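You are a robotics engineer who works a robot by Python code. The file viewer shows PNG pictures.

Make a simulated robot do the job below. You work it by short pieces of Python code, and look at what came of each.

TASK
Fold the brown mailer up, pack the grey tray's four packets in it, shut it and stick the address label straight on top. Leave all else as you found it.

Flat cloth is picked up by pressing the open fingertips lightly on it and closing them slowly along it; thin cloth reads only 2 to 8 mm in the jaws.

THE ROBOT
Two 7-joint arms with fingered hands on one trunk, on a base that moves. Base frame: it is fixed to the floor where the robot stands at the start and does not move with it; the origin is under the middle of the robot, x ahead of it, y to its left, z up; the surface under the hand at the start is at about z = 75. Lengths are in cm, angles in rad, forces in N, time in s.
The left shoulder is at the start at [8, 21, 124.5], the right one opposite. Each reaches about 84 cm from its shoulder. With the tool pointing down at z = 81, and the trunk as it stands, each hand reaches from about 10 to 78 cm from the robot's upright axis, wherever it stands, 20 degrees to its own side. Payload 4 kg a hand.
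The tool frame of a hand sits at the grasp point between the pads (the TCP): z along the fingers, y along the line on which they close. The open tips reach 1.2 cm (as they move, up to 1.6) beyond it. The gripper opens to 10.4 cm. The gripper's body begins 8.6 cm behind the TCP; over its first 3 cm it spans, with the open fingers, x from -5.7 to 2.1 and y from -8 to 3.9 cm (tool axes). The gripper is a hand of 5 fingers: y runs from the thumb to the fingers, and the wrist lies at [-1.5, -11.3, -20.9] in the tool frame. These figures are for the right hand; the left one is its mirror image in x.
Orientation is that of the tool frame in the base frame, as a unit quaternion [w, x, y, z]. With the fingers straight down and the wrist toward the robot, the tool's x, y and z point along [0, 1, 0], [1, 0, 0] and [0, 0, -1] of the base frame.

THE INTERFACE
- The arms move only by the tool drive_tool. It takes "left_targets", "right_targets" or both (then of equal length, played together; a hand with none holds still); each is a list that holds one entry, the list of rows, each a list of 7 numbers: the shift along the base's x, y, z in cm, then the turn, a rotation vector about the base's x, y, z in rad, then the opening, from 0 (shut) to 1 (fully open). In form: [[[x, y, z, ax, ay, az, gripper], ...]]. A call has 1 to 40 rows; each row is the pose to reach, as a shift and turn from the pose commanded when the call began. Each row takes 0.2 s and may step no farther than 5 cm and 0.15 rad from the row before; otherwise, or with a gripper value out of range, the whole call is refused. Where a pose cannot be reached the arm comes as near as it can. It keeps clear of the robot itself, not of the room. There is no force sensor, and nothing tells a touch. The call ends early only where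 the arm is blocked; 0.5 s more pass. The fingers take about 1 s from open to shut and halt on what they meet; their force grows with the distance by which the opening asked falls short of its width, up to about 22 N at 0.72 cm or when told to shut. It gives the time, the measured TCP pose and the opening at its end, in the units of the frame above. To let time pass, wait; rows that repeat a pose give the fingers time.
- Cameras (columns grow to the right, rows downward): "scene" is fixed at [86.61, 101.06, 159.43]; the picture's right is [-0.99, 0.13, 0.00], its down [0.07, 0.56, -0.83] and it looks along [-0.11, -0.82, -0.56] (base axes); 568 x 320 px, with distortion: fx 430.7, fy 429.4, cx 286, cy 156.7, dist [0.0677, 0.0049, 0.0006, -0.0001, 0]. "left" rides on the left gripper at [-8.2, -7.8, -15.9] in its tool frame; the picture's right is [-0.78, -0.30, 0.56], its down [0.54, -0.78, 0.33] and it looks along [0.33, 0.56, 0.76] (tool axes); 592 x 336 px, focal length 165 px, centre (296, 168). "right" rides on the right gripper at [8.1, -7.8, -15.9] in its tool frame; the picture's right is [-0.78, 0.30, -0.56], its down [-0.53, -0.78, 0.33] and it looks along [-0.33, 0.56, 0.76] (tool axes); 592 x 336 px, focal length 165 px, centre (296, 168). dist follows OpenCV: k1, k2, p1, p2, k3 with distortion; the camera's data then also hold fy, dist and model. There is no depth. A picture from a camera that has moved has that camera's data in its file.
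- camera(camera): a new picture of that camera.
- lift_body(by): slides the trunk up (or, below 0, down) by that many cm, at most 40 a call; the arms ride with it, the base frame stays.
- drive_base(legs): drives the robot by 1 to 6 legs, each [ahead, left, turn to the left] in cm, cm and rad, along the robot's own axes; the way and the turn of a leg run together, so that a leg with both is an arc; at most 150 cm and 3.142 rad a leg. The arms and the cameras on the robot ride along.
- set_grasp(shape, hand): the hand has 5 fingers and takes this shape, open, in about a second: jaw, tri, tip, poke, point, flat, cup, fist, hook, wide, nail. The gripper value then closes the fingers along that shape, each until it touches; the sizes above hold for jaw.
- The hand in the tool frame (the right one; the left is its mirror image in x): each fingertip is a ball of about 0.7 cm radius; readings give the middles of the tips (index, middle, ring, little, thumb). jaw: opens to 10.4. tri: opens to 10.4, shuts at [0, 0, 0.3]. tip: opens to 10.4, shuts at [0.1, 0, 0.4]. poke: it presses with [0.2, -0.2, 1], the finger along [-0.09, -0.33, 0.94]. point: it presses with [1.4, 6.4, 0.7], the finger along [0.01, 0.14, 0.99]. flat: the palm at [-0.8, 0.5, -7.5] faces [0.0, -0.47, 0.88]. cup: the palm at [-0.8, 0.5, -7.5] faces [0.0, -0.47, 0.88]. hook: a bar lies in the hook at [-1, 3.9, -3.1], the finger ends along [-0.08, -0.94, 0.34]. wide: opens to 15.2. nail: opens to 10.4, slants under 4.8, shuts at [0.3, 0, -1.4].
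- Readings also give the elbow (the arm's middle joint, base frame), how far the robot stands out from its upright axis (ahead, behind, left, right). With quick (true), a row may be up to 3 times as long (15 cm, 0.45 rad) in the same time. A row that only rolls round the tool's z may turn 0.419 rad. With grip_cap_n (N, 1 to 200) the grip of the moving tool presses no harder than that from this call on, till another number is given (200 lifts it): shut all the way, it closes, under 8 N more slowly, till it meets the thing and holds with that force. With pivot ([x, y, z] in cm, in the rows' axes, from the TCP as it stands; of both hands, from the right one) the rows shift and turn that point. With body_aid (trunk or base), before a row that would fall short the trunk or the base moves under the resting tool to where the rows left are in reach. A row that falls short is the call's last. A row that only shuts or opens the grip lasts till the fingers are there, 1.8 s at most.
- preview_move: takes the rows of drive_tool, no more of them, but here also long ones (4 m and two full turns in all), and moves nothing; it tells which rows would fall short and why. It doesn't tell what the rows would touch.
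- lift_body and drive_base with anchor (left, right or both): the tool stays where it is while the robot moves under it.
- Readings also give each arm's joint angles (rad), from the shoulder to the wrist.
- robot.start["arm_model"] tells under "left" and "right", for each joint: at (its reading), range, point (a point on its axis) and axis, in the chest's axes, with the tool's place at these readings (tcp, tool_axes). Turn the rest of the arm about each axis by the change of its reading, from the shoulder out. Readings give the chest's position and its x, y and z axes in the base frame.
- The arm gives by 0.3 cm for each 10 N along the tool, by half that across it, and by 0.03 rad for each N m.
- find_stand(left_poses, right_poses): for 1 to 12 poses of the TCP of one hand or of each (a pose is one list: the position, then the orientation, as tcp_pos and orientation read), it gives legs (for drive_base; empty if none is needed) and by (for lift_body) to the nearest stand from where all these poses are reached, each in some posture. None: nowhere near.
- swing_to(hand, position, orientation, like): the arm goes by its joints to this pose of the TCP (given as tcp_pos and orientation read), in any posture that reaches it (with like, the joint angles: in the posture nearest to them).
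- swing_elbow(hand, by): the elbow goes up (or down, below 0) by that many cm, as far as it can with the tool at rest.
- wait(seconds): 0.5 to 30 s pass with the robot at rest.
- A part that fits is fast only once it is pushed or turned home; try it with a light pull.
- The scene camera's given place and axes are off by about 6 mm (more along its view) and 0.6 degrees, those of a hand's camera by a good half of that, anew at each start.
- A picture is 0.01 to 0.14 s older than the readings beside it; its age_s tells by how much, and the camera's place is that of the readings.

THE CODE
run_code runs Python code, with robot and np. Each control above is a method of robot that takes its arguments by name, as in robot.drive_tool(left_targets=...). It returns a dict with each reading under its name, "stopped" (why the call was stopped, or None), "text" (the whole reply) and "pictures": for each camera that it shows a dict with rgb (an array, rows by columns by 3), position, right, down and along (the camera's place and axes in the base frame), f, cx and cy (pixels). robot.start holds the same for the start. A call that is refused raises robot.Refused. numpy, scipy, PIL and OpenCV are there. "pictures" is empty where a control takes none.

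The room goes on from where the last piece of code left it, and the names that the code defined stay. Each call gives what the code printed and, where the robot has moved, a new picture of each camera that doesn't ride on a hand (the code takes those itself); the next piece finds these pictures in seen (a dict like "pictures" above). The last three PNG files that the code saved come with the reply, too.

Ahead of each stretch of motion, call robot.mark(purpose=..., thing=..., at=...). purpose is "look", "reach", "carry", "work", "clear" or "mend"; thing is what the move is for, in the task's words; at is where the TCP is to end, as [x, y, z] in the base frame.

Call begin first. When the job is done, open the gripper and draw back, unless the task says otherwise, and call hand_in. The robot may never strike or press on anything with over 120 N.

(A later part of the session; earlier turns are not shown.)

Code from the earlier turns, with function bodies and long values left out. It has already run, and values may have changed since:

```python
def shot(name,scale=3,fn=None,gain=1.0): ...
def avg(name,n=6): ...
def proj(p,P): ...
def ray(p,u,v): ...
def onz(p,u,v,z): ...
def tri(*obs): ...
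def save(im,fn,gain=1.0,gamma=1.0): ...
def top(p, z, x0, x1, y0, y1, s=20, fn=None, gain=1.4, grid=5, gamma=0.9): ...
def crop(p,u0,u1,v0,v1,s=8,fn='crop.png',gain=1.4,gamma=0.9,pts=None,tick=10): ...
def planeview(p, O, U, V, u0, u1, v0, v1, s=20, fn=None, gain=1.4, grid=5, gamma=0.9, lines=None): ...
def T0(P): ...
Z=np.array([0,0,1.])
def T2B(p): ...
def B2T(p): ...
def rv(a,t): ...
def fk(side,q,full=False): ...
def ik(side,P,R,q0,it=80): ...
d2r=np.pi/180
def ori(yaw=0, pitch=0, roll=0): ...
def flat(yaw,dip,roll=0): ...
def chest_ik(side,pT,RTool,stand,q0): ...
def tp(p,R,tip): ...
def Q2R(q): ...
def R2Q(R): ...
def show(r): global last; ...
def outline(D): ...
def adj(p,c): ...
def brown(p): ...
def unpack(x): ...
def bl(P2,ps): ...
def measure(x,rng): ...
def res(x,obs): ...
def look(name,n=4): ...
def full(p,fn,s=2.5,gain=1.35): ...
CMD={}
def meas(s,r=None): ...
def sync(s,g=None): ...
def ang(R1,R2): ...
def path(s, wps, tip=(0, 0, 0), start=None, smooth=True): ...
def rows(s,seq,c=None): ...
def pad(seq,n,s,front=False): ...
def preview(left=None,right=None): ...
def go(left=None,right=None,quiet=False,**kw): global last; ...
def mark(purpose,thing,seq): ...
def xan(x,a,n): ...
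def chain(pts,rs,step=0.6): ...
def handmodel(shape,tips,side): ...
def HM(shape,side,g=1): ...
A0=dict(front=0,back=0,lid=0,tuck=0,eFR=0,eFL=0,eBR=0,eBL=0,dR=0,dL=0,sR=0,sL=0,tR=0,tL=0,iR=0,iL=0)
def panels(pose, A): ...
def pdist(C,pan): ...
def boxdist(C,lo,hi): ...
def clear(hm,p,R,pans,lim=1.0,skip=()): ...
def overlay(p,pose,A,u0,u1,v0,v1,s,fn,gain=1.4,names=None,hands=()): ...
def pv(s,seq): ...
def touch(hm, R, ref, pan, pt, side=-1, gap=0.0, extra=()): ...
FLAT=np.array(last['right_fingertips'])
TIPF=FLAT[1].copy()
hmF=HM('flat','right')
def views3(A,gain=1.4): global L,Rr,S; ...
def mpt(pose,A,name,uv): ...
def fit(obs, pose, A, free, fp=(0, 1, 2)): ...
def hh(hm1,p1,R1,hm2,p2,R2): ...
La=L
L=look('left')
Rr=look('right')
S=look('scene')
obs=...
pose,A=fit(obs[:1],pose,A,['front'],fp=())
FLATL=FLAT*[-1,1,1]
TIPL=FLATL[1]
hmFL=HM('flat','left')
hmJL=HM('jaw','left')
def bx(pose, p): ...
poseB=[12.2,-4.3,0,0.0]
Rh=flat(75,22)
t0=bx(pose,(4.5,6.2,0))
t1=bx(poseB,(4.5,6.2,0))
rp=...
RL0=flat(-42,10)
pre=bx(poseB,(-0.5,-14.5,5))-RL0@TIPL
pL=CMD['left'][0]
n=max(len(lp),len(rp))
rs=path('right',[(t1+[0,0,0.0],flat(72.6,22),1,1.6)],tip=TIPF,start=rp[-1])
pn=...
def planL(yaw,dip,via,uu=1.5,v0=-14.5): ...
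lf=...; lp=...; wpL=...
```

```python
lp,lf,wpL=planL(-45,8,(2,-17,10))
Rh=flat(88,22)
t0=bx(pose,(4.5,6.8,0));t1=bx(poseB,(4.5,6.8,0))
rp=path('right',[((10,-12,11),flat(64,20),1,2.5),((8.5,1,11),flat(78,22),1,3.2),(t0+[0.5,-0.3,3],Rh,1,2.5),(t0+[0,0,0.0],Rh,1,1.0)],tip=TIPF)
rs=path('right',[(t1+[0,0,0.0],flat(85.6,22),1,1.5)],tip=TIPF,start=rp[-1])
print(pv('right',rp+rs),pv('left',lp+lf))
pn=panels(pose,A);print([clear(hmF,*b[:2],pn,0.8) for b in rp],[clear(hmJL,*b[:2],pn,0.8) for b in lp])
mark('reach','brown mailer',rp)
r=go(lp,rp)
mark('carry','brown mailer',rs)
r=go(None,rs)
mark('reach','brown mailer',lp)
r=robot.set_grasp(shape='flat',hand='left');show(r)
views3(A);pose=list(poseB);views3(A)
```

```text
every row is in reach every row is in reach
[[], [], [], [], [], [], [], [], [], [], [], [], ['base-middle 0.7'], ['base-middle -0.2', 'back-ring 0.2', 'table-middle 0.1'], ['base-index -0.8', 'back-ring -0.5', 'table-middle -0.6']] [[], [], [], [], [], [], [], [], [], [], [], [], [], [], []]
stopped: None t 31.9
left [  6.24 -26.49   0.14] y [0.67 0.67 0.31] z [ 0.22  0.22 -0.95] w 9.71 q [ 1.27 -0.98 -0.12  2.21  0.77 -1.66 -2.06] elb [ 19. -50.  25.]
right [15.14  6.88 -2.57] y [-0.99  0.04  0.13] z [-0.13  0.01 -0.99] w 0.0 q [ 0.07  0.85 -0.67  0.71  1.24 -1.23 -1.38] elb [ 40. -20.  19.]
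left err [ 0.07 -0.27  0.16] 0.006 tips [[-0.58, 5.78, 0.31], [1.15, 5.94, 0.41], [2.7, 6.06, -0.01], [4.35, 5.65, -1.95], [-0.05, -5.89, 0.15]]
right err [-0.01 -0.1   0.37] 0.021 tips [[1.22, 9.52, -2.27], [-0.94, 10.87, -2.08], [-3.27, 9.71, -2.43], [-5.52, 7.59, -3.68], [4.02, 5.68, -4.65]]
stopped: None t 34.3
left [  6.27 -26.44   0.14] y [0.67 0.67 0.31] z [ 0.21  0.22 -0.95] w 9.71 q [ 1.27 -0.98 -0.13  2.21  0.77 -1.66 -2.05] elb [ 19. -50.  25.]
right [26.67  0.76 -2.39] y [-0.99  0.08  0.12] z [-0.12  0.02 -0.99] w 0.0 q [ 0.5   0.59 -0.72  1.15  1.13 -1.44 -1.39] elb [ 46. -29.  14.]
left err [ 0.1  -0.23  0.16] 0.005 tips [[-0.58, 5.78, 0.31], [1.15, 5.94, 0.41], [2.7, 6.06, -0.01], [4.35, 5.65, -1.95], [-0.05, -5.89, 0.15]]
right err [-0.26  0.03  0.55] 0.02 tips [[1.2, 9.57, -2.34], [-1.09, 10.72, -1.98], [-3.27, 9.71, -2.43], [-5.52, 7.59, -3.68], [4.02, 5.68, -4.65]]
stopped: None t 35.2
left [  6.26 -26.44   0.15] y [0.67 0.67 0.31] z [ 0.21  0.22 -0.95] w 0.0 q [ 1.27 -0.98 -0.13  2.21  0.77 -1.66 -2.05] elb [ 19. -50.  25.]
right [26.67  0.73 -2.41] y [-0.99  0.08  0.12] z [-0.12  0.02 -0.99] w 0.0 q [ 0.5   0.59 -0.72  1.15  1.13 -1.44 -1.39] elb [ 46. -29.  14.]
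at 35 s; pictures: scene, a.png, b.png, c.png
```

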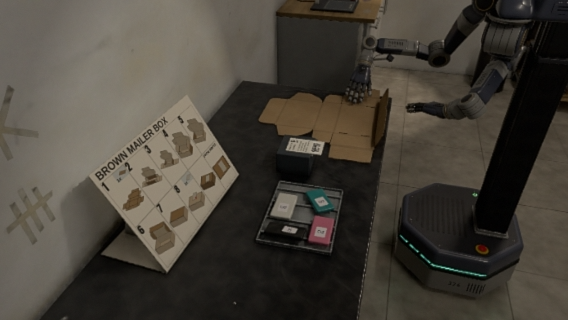

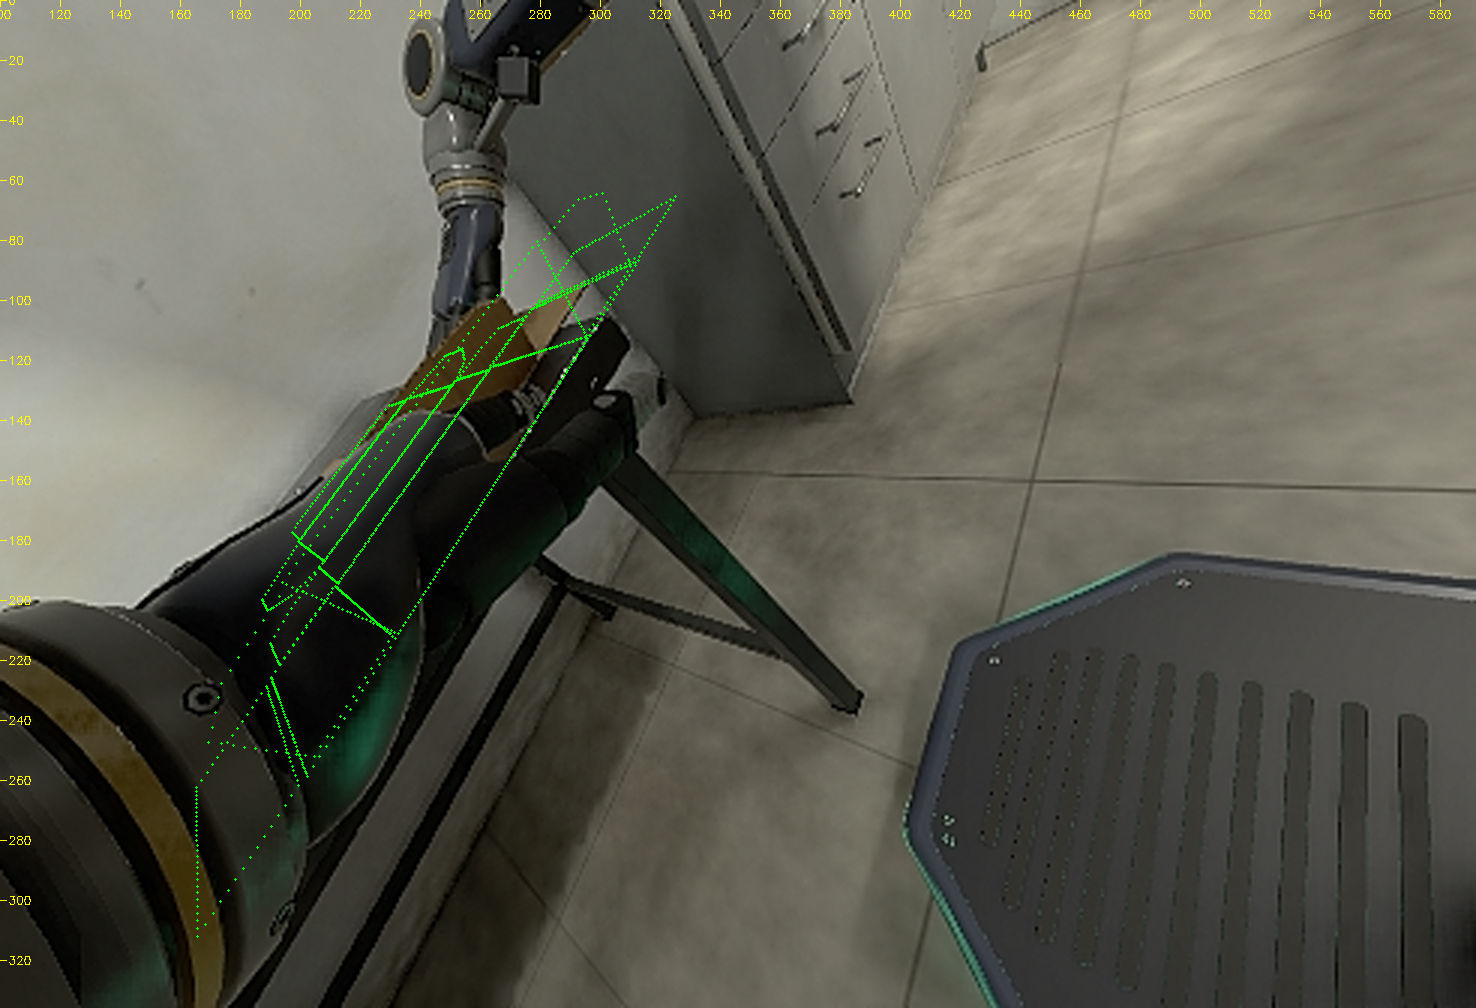

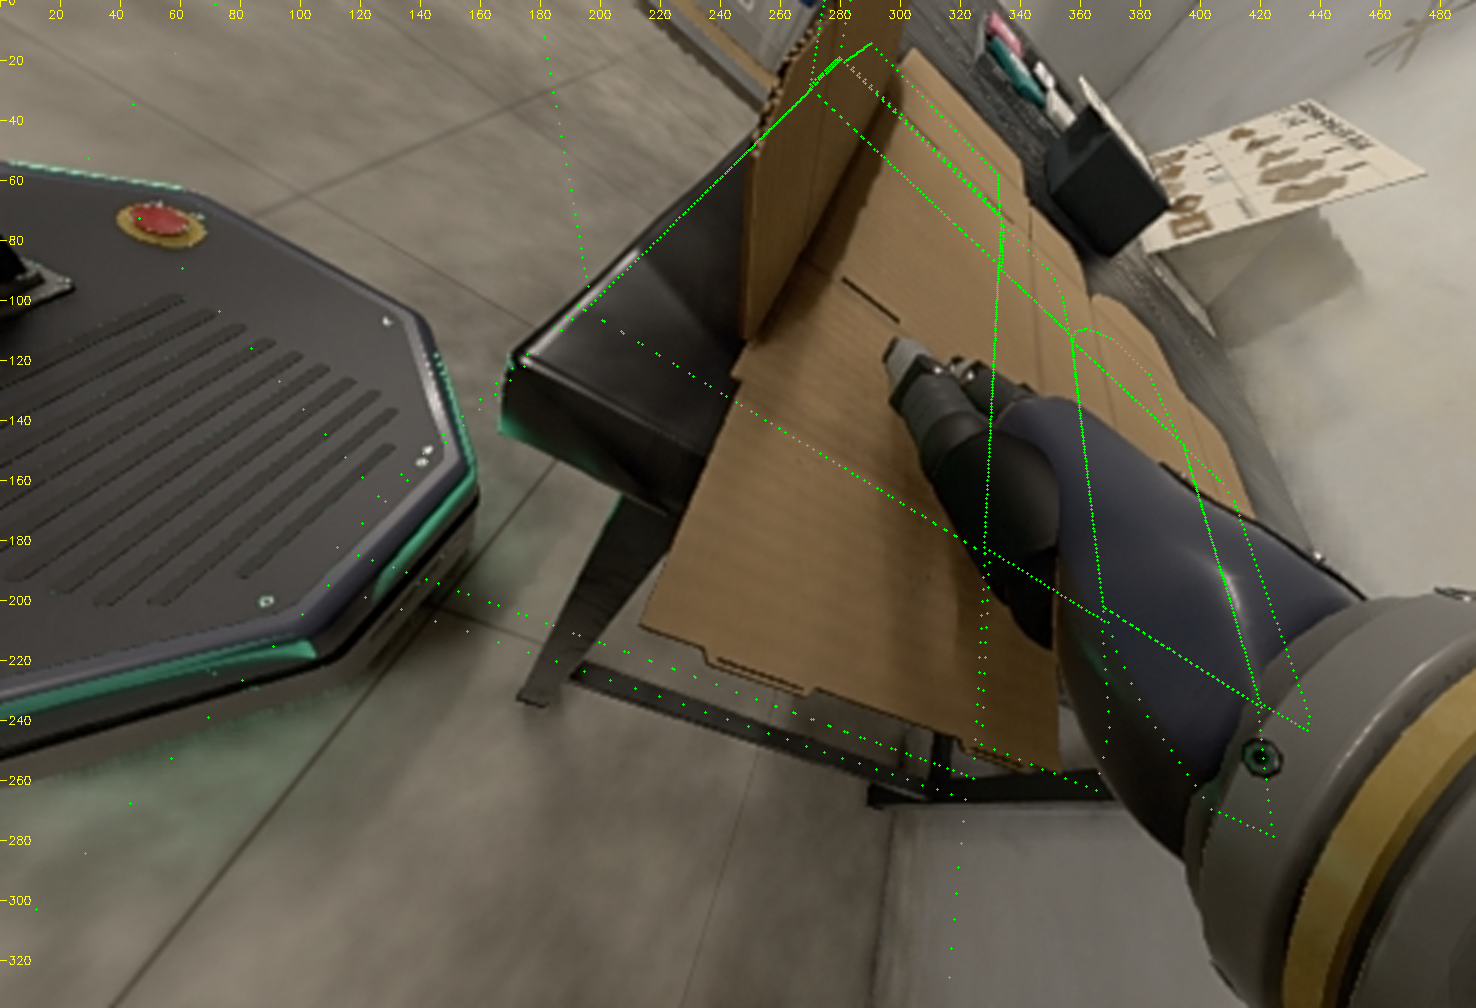

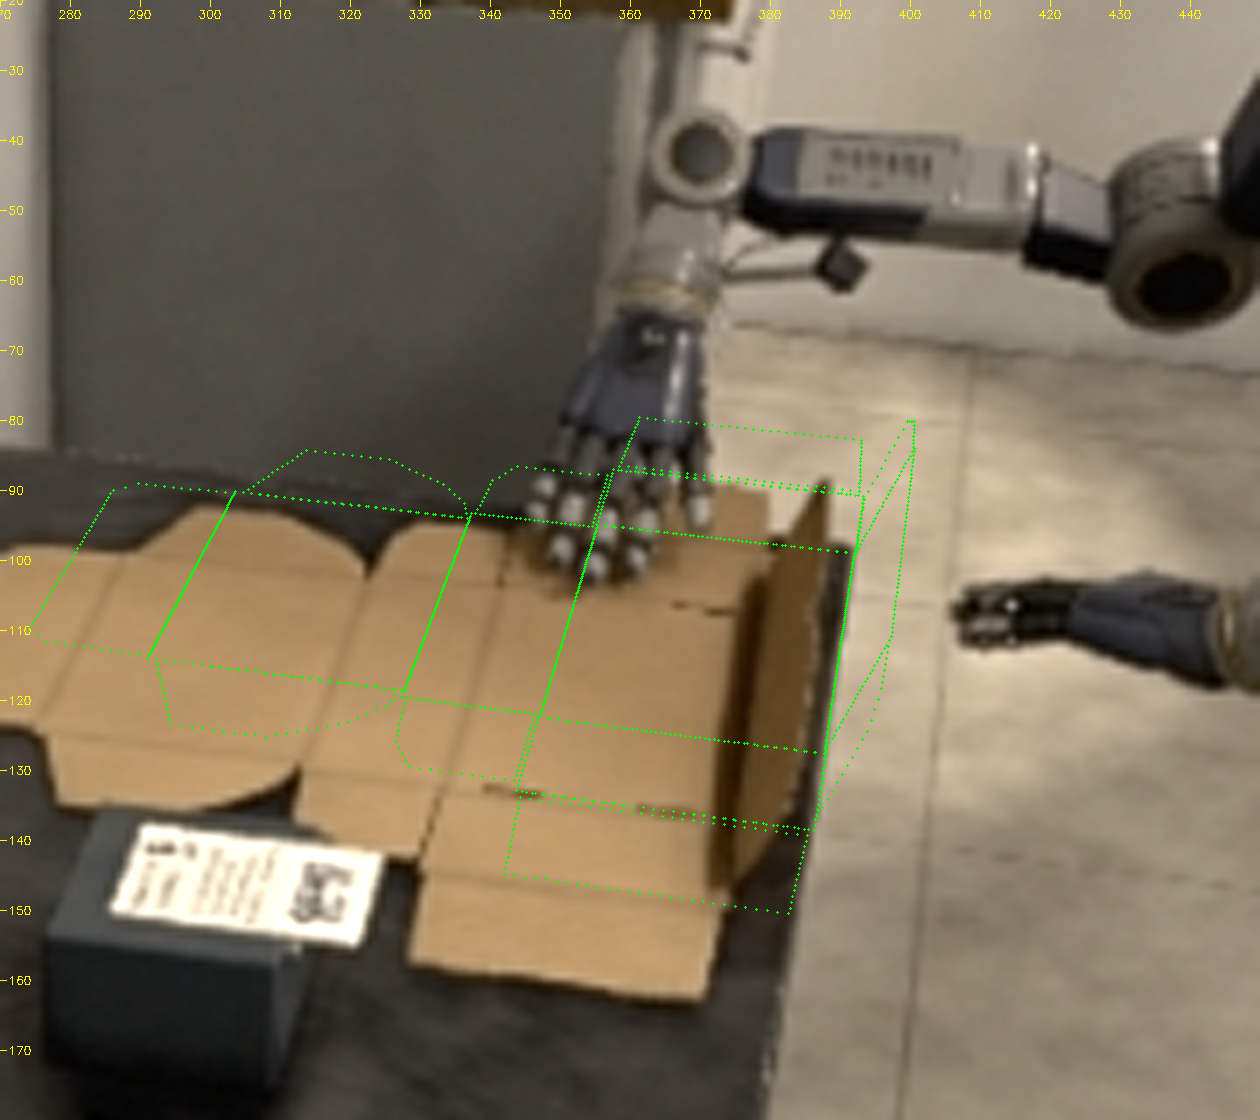

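```python
obs=[(Rr,'iR',(28.28,-7.1),(213,208)),(Rr,'sR',(20.1,-7.75),(244,125)),(Rr,'base',(11.47,-4.05),(290.5,100)),(Rr,'iL',(-28.28,-7.1),(304,16)),(S,'iL',(-28.28,7.1),(328.5,157.5)),(S,'iL',(-28.28,-7.1),(370.5,163)),(S,'base',(-11.47,4.05),(343,133)),(S,'base',(11.47,-4.05),(370,107)),(S,'dL',(-18,27.2),(278,135))]
pose,A=fit(obs,[4,0,2,0],{**A0,'front':72},['sR'],fp=(0,1,2))
A['sR']=0
overlay(Rr,pose,A,190,430,0,270,5,'b.png');overlay(S,pose,A,250,430,60,180,8,'c.png',1.8)
```

```text
pose [ 3.14 -0.58  1.38  0.  ] {'sR': np.float64(-0.3)} res [-0.2 -0.8  0.4  1.  -0.   1.4  1.1  1.4  0.5  0.5  0.7  0.6  1.3  0.8
  1.3  0.4  1.4  0.3]
at 35 s; pictures: b.png, c.png
```

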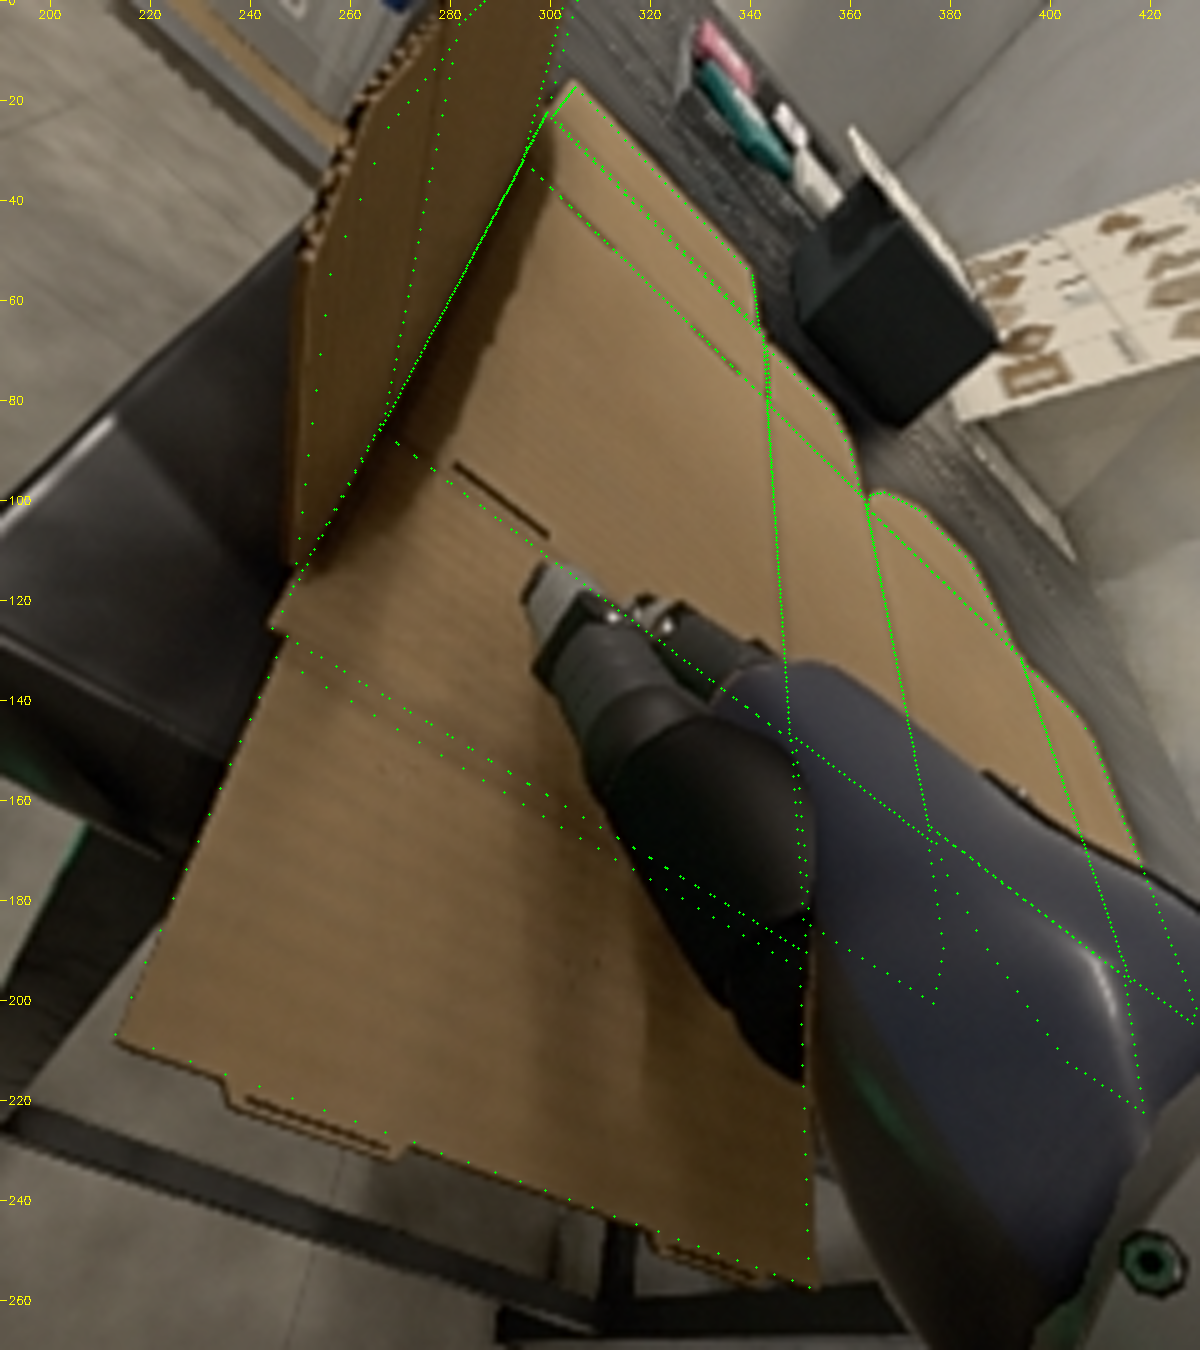

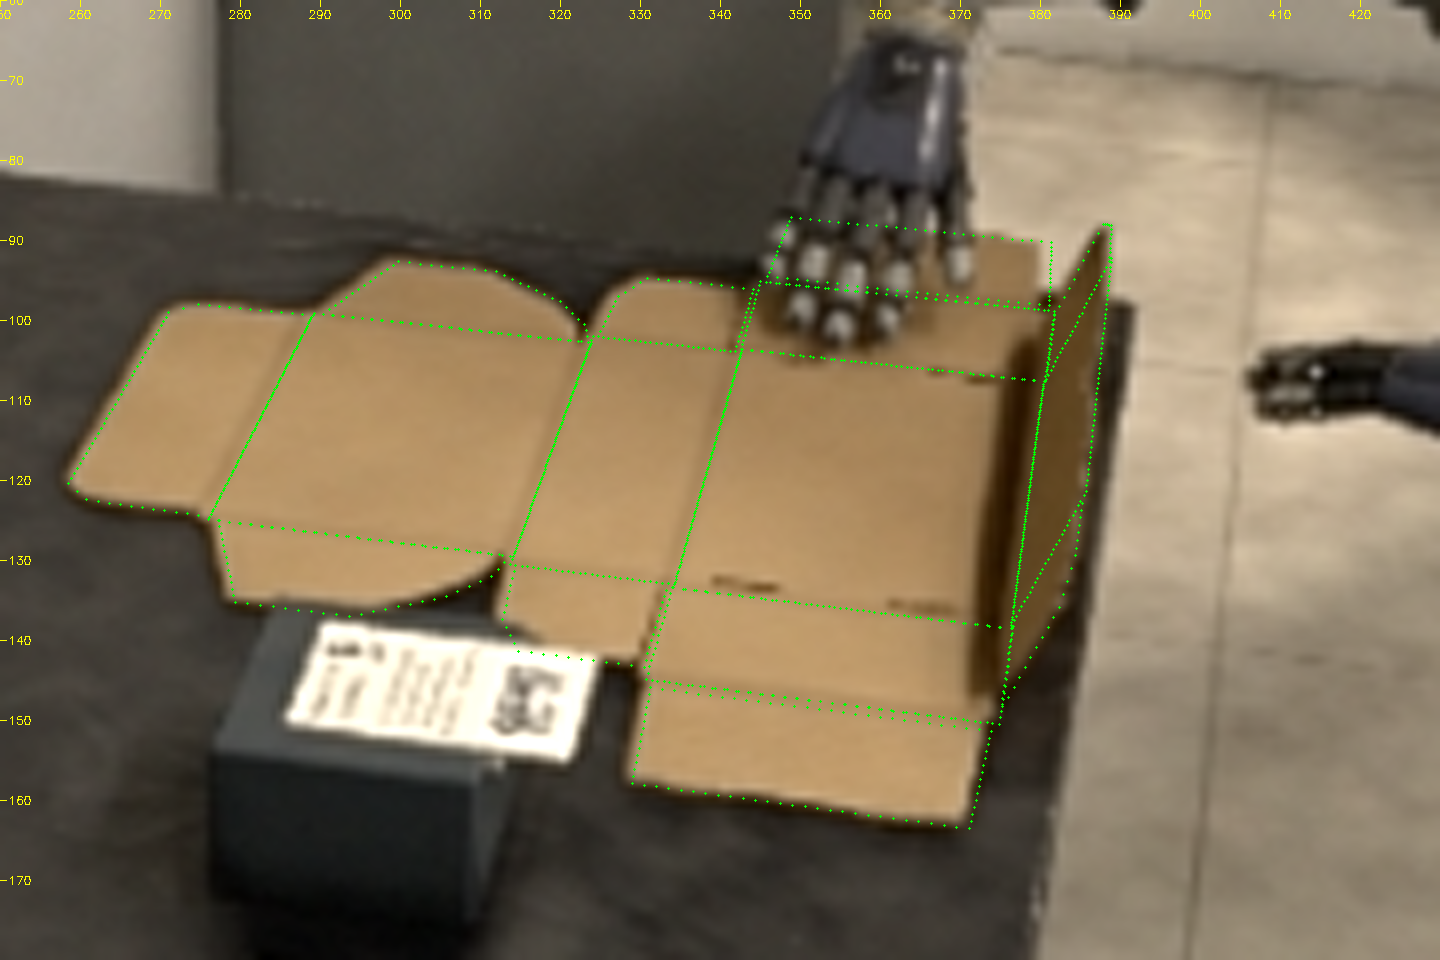

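```python
pose=[3.15,-0.45,1.4,0.0];A={**A0,'front':70}
def onwall(pose,a,u,r): return bx(pose,(u,-7.7-r*np.cos(a*d2r),r*np.sin(a*d2r)))
Rp=ori(1.4,19);g0=onwall(pose,70,6.5,5.2);g_up=onwall(pose,70,6.5,10.8)
tipnow=CMD['right'][0]+CMD['right'][1]@TIPF
rp=path('right',[(tipnow+[0,0,5],flat(80,22),1,2.5),(g_up+Rp@TIPF,Rp,1,3)],tip=TIPF)
rd=path('right',[(onwall(pose,70,6.5,9.3),None,0.4,1.5,3),(g0,None,0.3,1.5)],start=rp[-1])
g1=onwall(poseB,70,6.5,5.2)
rc=path('right',[(g1+[0,0,0.1],ori(0,19),0,1.5)],start=[g0,Rp,0])
print(len(rp),pv('right',rp+rd+rc))
pn=panels(pose,A);print([clear(hmF,*b[:2],pn,0.8) for b in rp],[hh(hmF,*b[:2],hmFL,*meas('left')) for b in rp[-3:]],[(clear(HM('jaw','right',b[2]),*b[:2],pn,0.8),hh(HM('jaw','right',b[2]),*b[:2],hmFL,*meas('left'))) for b in rd])
```

```text
13 every row is in reach
[[], [], [], [], [], [], [], [], [], [], [], [], []] ['thumb/middle 10.7', 'cam/wrist 9.2', 'cam/wrist 7.5'] [([], 'thumb/ring 1.9'), ([], 'thumb/ring 2.5'), ([], 'thumb/ring 3.3'), ([], 'thumb/ring 3.5'), ([], 'thumb/ring 3.6'), ([], 'thumb/ring 3.6')]
at 35 s; pictures: scene
```

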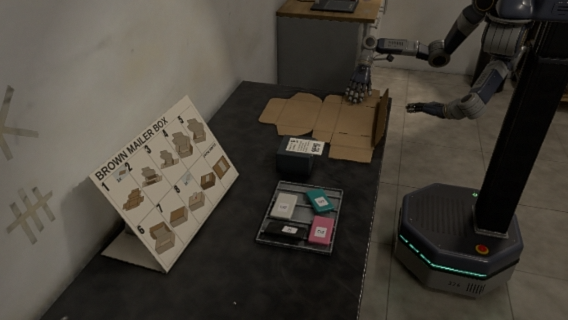

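```python
g_up=onwall(pose,70,6.5,10.8)+[0,1.0,1.2]
rp=path('right',[(tipnow+[0,0,5],flat(80,22),1,2.5),(g_up+Rp@TIPF,Rp,1,3)],tip=TIPF)
mark('mend','brown mailer',rp)
go(None,rp,quiet=True)
r=robot.set_grasp(shape='jaw',hand='right')
rd=path('right',[(onwall(pose,70,6.5,9.0),None,0.4,1.5,3),(g0,None,0.3,1.5),(g0,None,0.0,1,1)])
mark('reach','brown mailer',rd)
r=go(None,rd)
views3(A)
```

```text
stopped: None t 42.5
left [  6.25 -26.3    0.11] y [0.67 0.67 0.31] z [ 0.22  0.22 -0.95] w 0.0 q [ 1.27 -0.98 -0.13  2.22  0.76 -1.66 -2.05] elb [ 19. -49.  25.]
right [ 9.72 -9.88  5.04] y [-0.02  0.95  0.33] z [-0.01  0.33 -0.95] w 0.01 q [-0.05  0.22 -1.16  1.8  -0.69 -1.49  1.12] elb [ 38. -36.  10.]
left err [ 0.08 -0.09  0.13] 0.002 tips [[-1.22, 9.46, -2.23], [1.09, 10.61, -2.0], [3.1, 9.84, -2.3], [5.47, 7.45, -3.43], [-4.02, 5.67, -4.69]]
right err [-0.16 -0.11  0.15] 0.003 tips [[0.39, 0.33, 0.4], [-1.11, 0.4, 0.38], [-2.79, 0.28, 0.25], [-4.29, 0.19, -1.23], [0.01, -1.05, 0.23]]
at 42 s; pictures: scene, a.png, b.png, c.png
```

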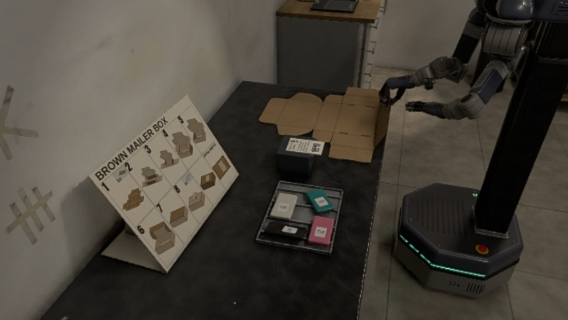

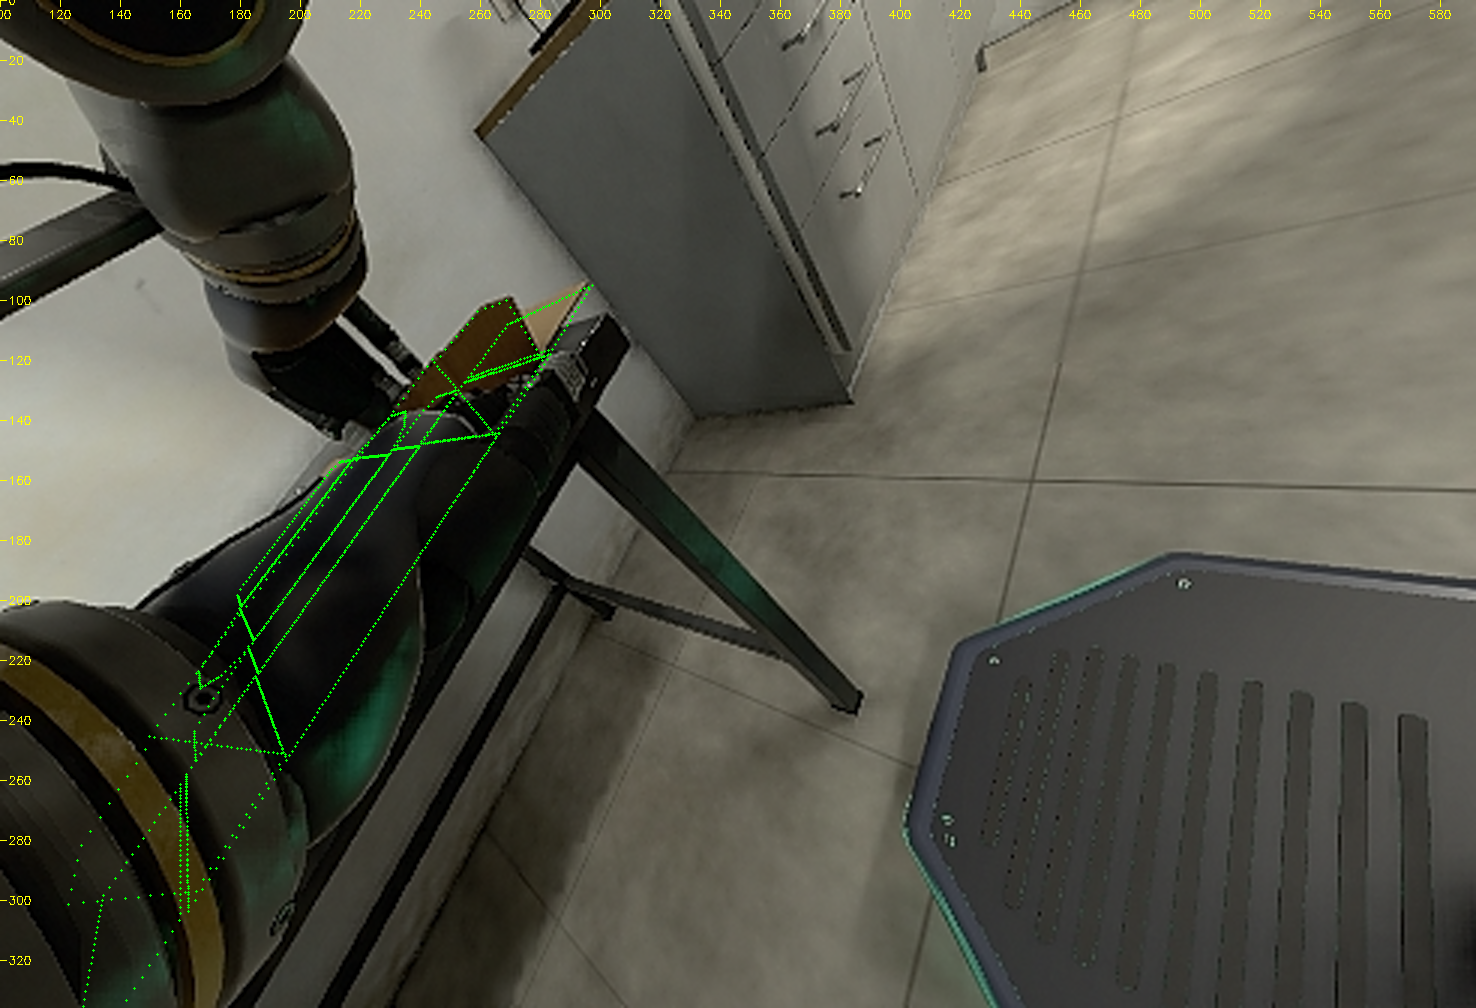

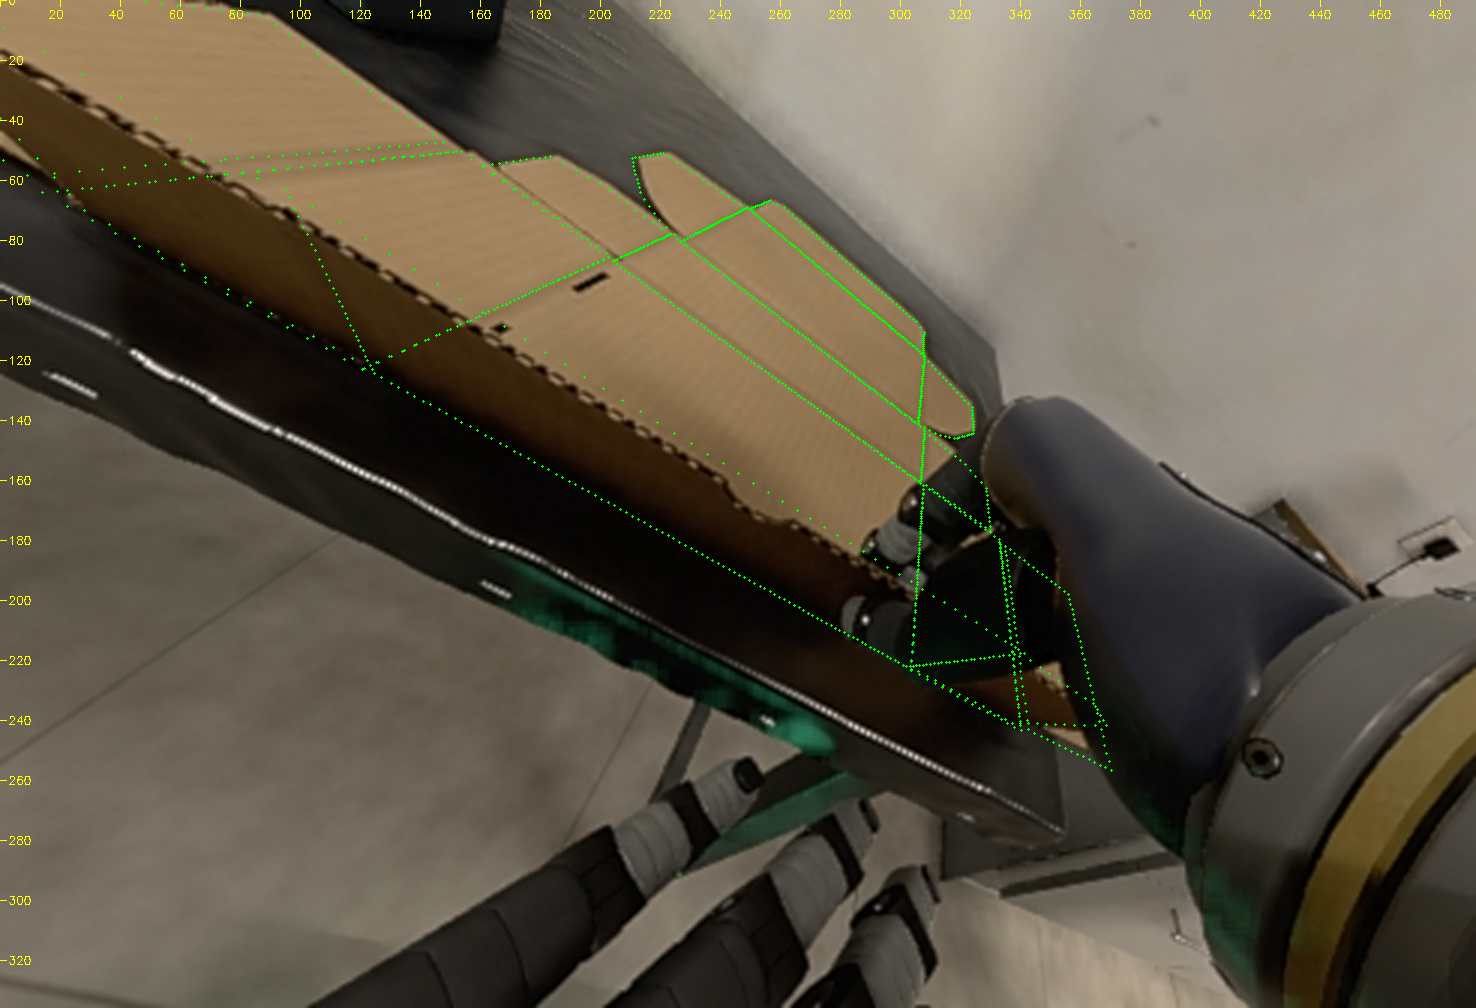

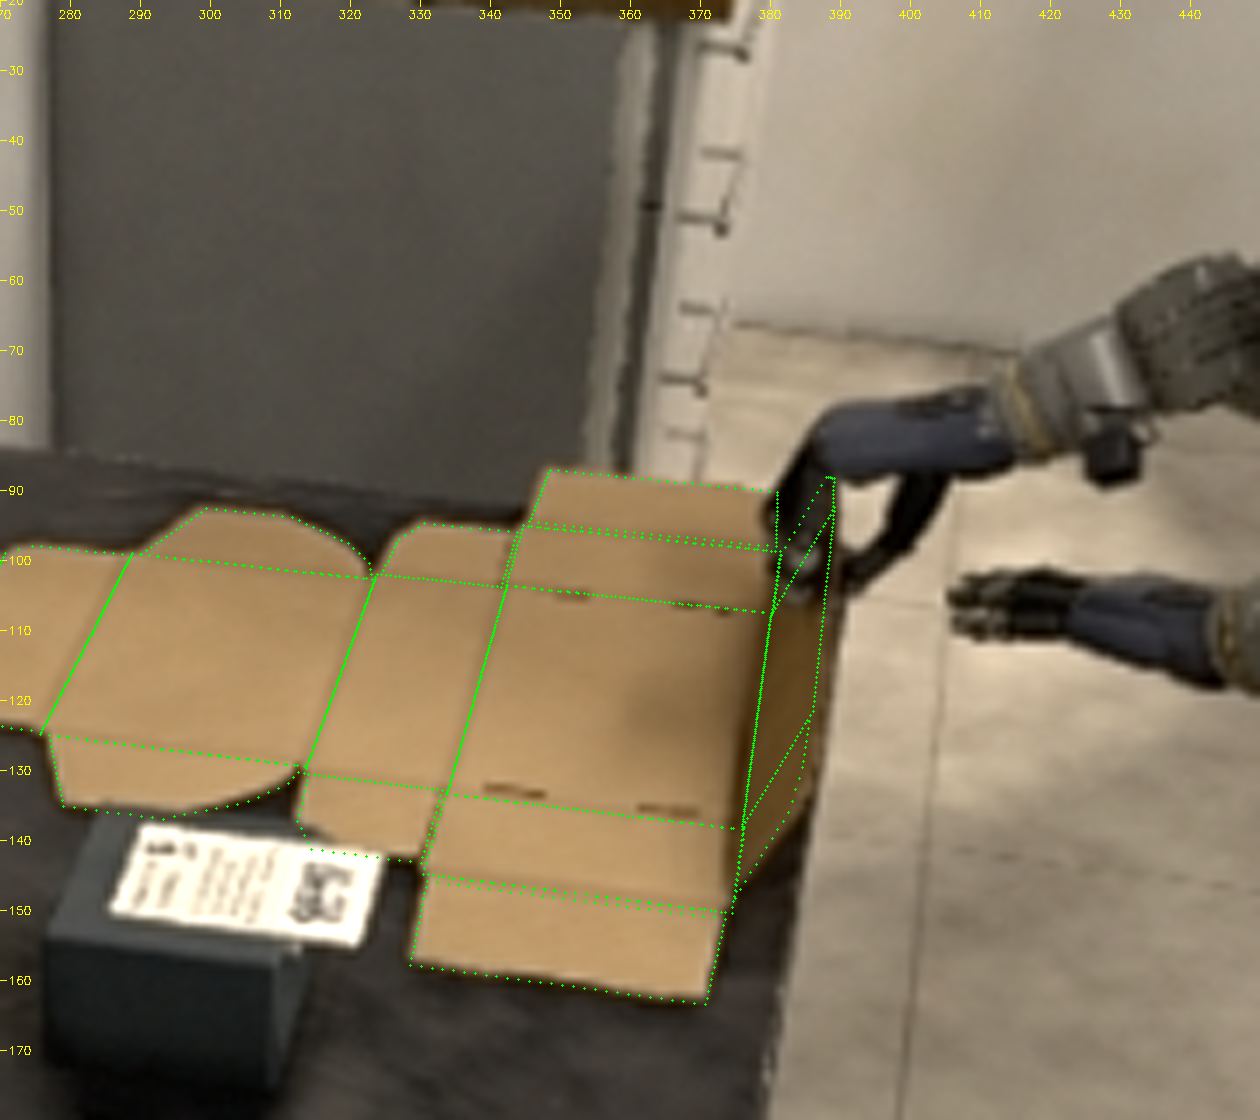

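```python
rc=path('right',[(g1+[0,0,0.1],ori(0,19),0,1.3)])
mark('carry','brown mailer',rc)
r=go(None,rc)
pose=list(poseB);A['front']=66;views3(A)
```

```text
stopped: None t 44.5
left [  6.27 -26.35   0.13] y [0.67 0.67 0.31] z [ 0.22  0.22 -0.95] w 0.0 q [ 1.27 -0.98 -0.13  2.22  0.76 -1.66 -2.05] elb [ 19. -49.  25.]
right [ 18.64 -14.     5.26] y [-0.    0.95  0.33] z [-0.    0.33 -0.95] w 0.01 q [ 0.07 -0.41 -0.86  2.09 -0.94 -1.03  0.76] elb [ 37. -55.  13.]
left err [ 0.1  -0.13  0.15] 0.004 tips [[-1.07, 9.29, -2.04], [1.09, 10.61, -2.0], [3.1, 9.84, -2.3], [5.47, 7.45, -3.43], [-4.02, 5.67, -4.69]]
right err [-0.06 -0.23  0.27] 0.003 tips [[0.65, 0.21, 0.39], [-1.04, 0.27, 0.44], [-2.82, 0.16, 0.0], [-4.19, 0.11, -1.31], [0.0, -0.9, 0.29]]
at 45 s; pictures: scene, a.png, b.png, c.png
```

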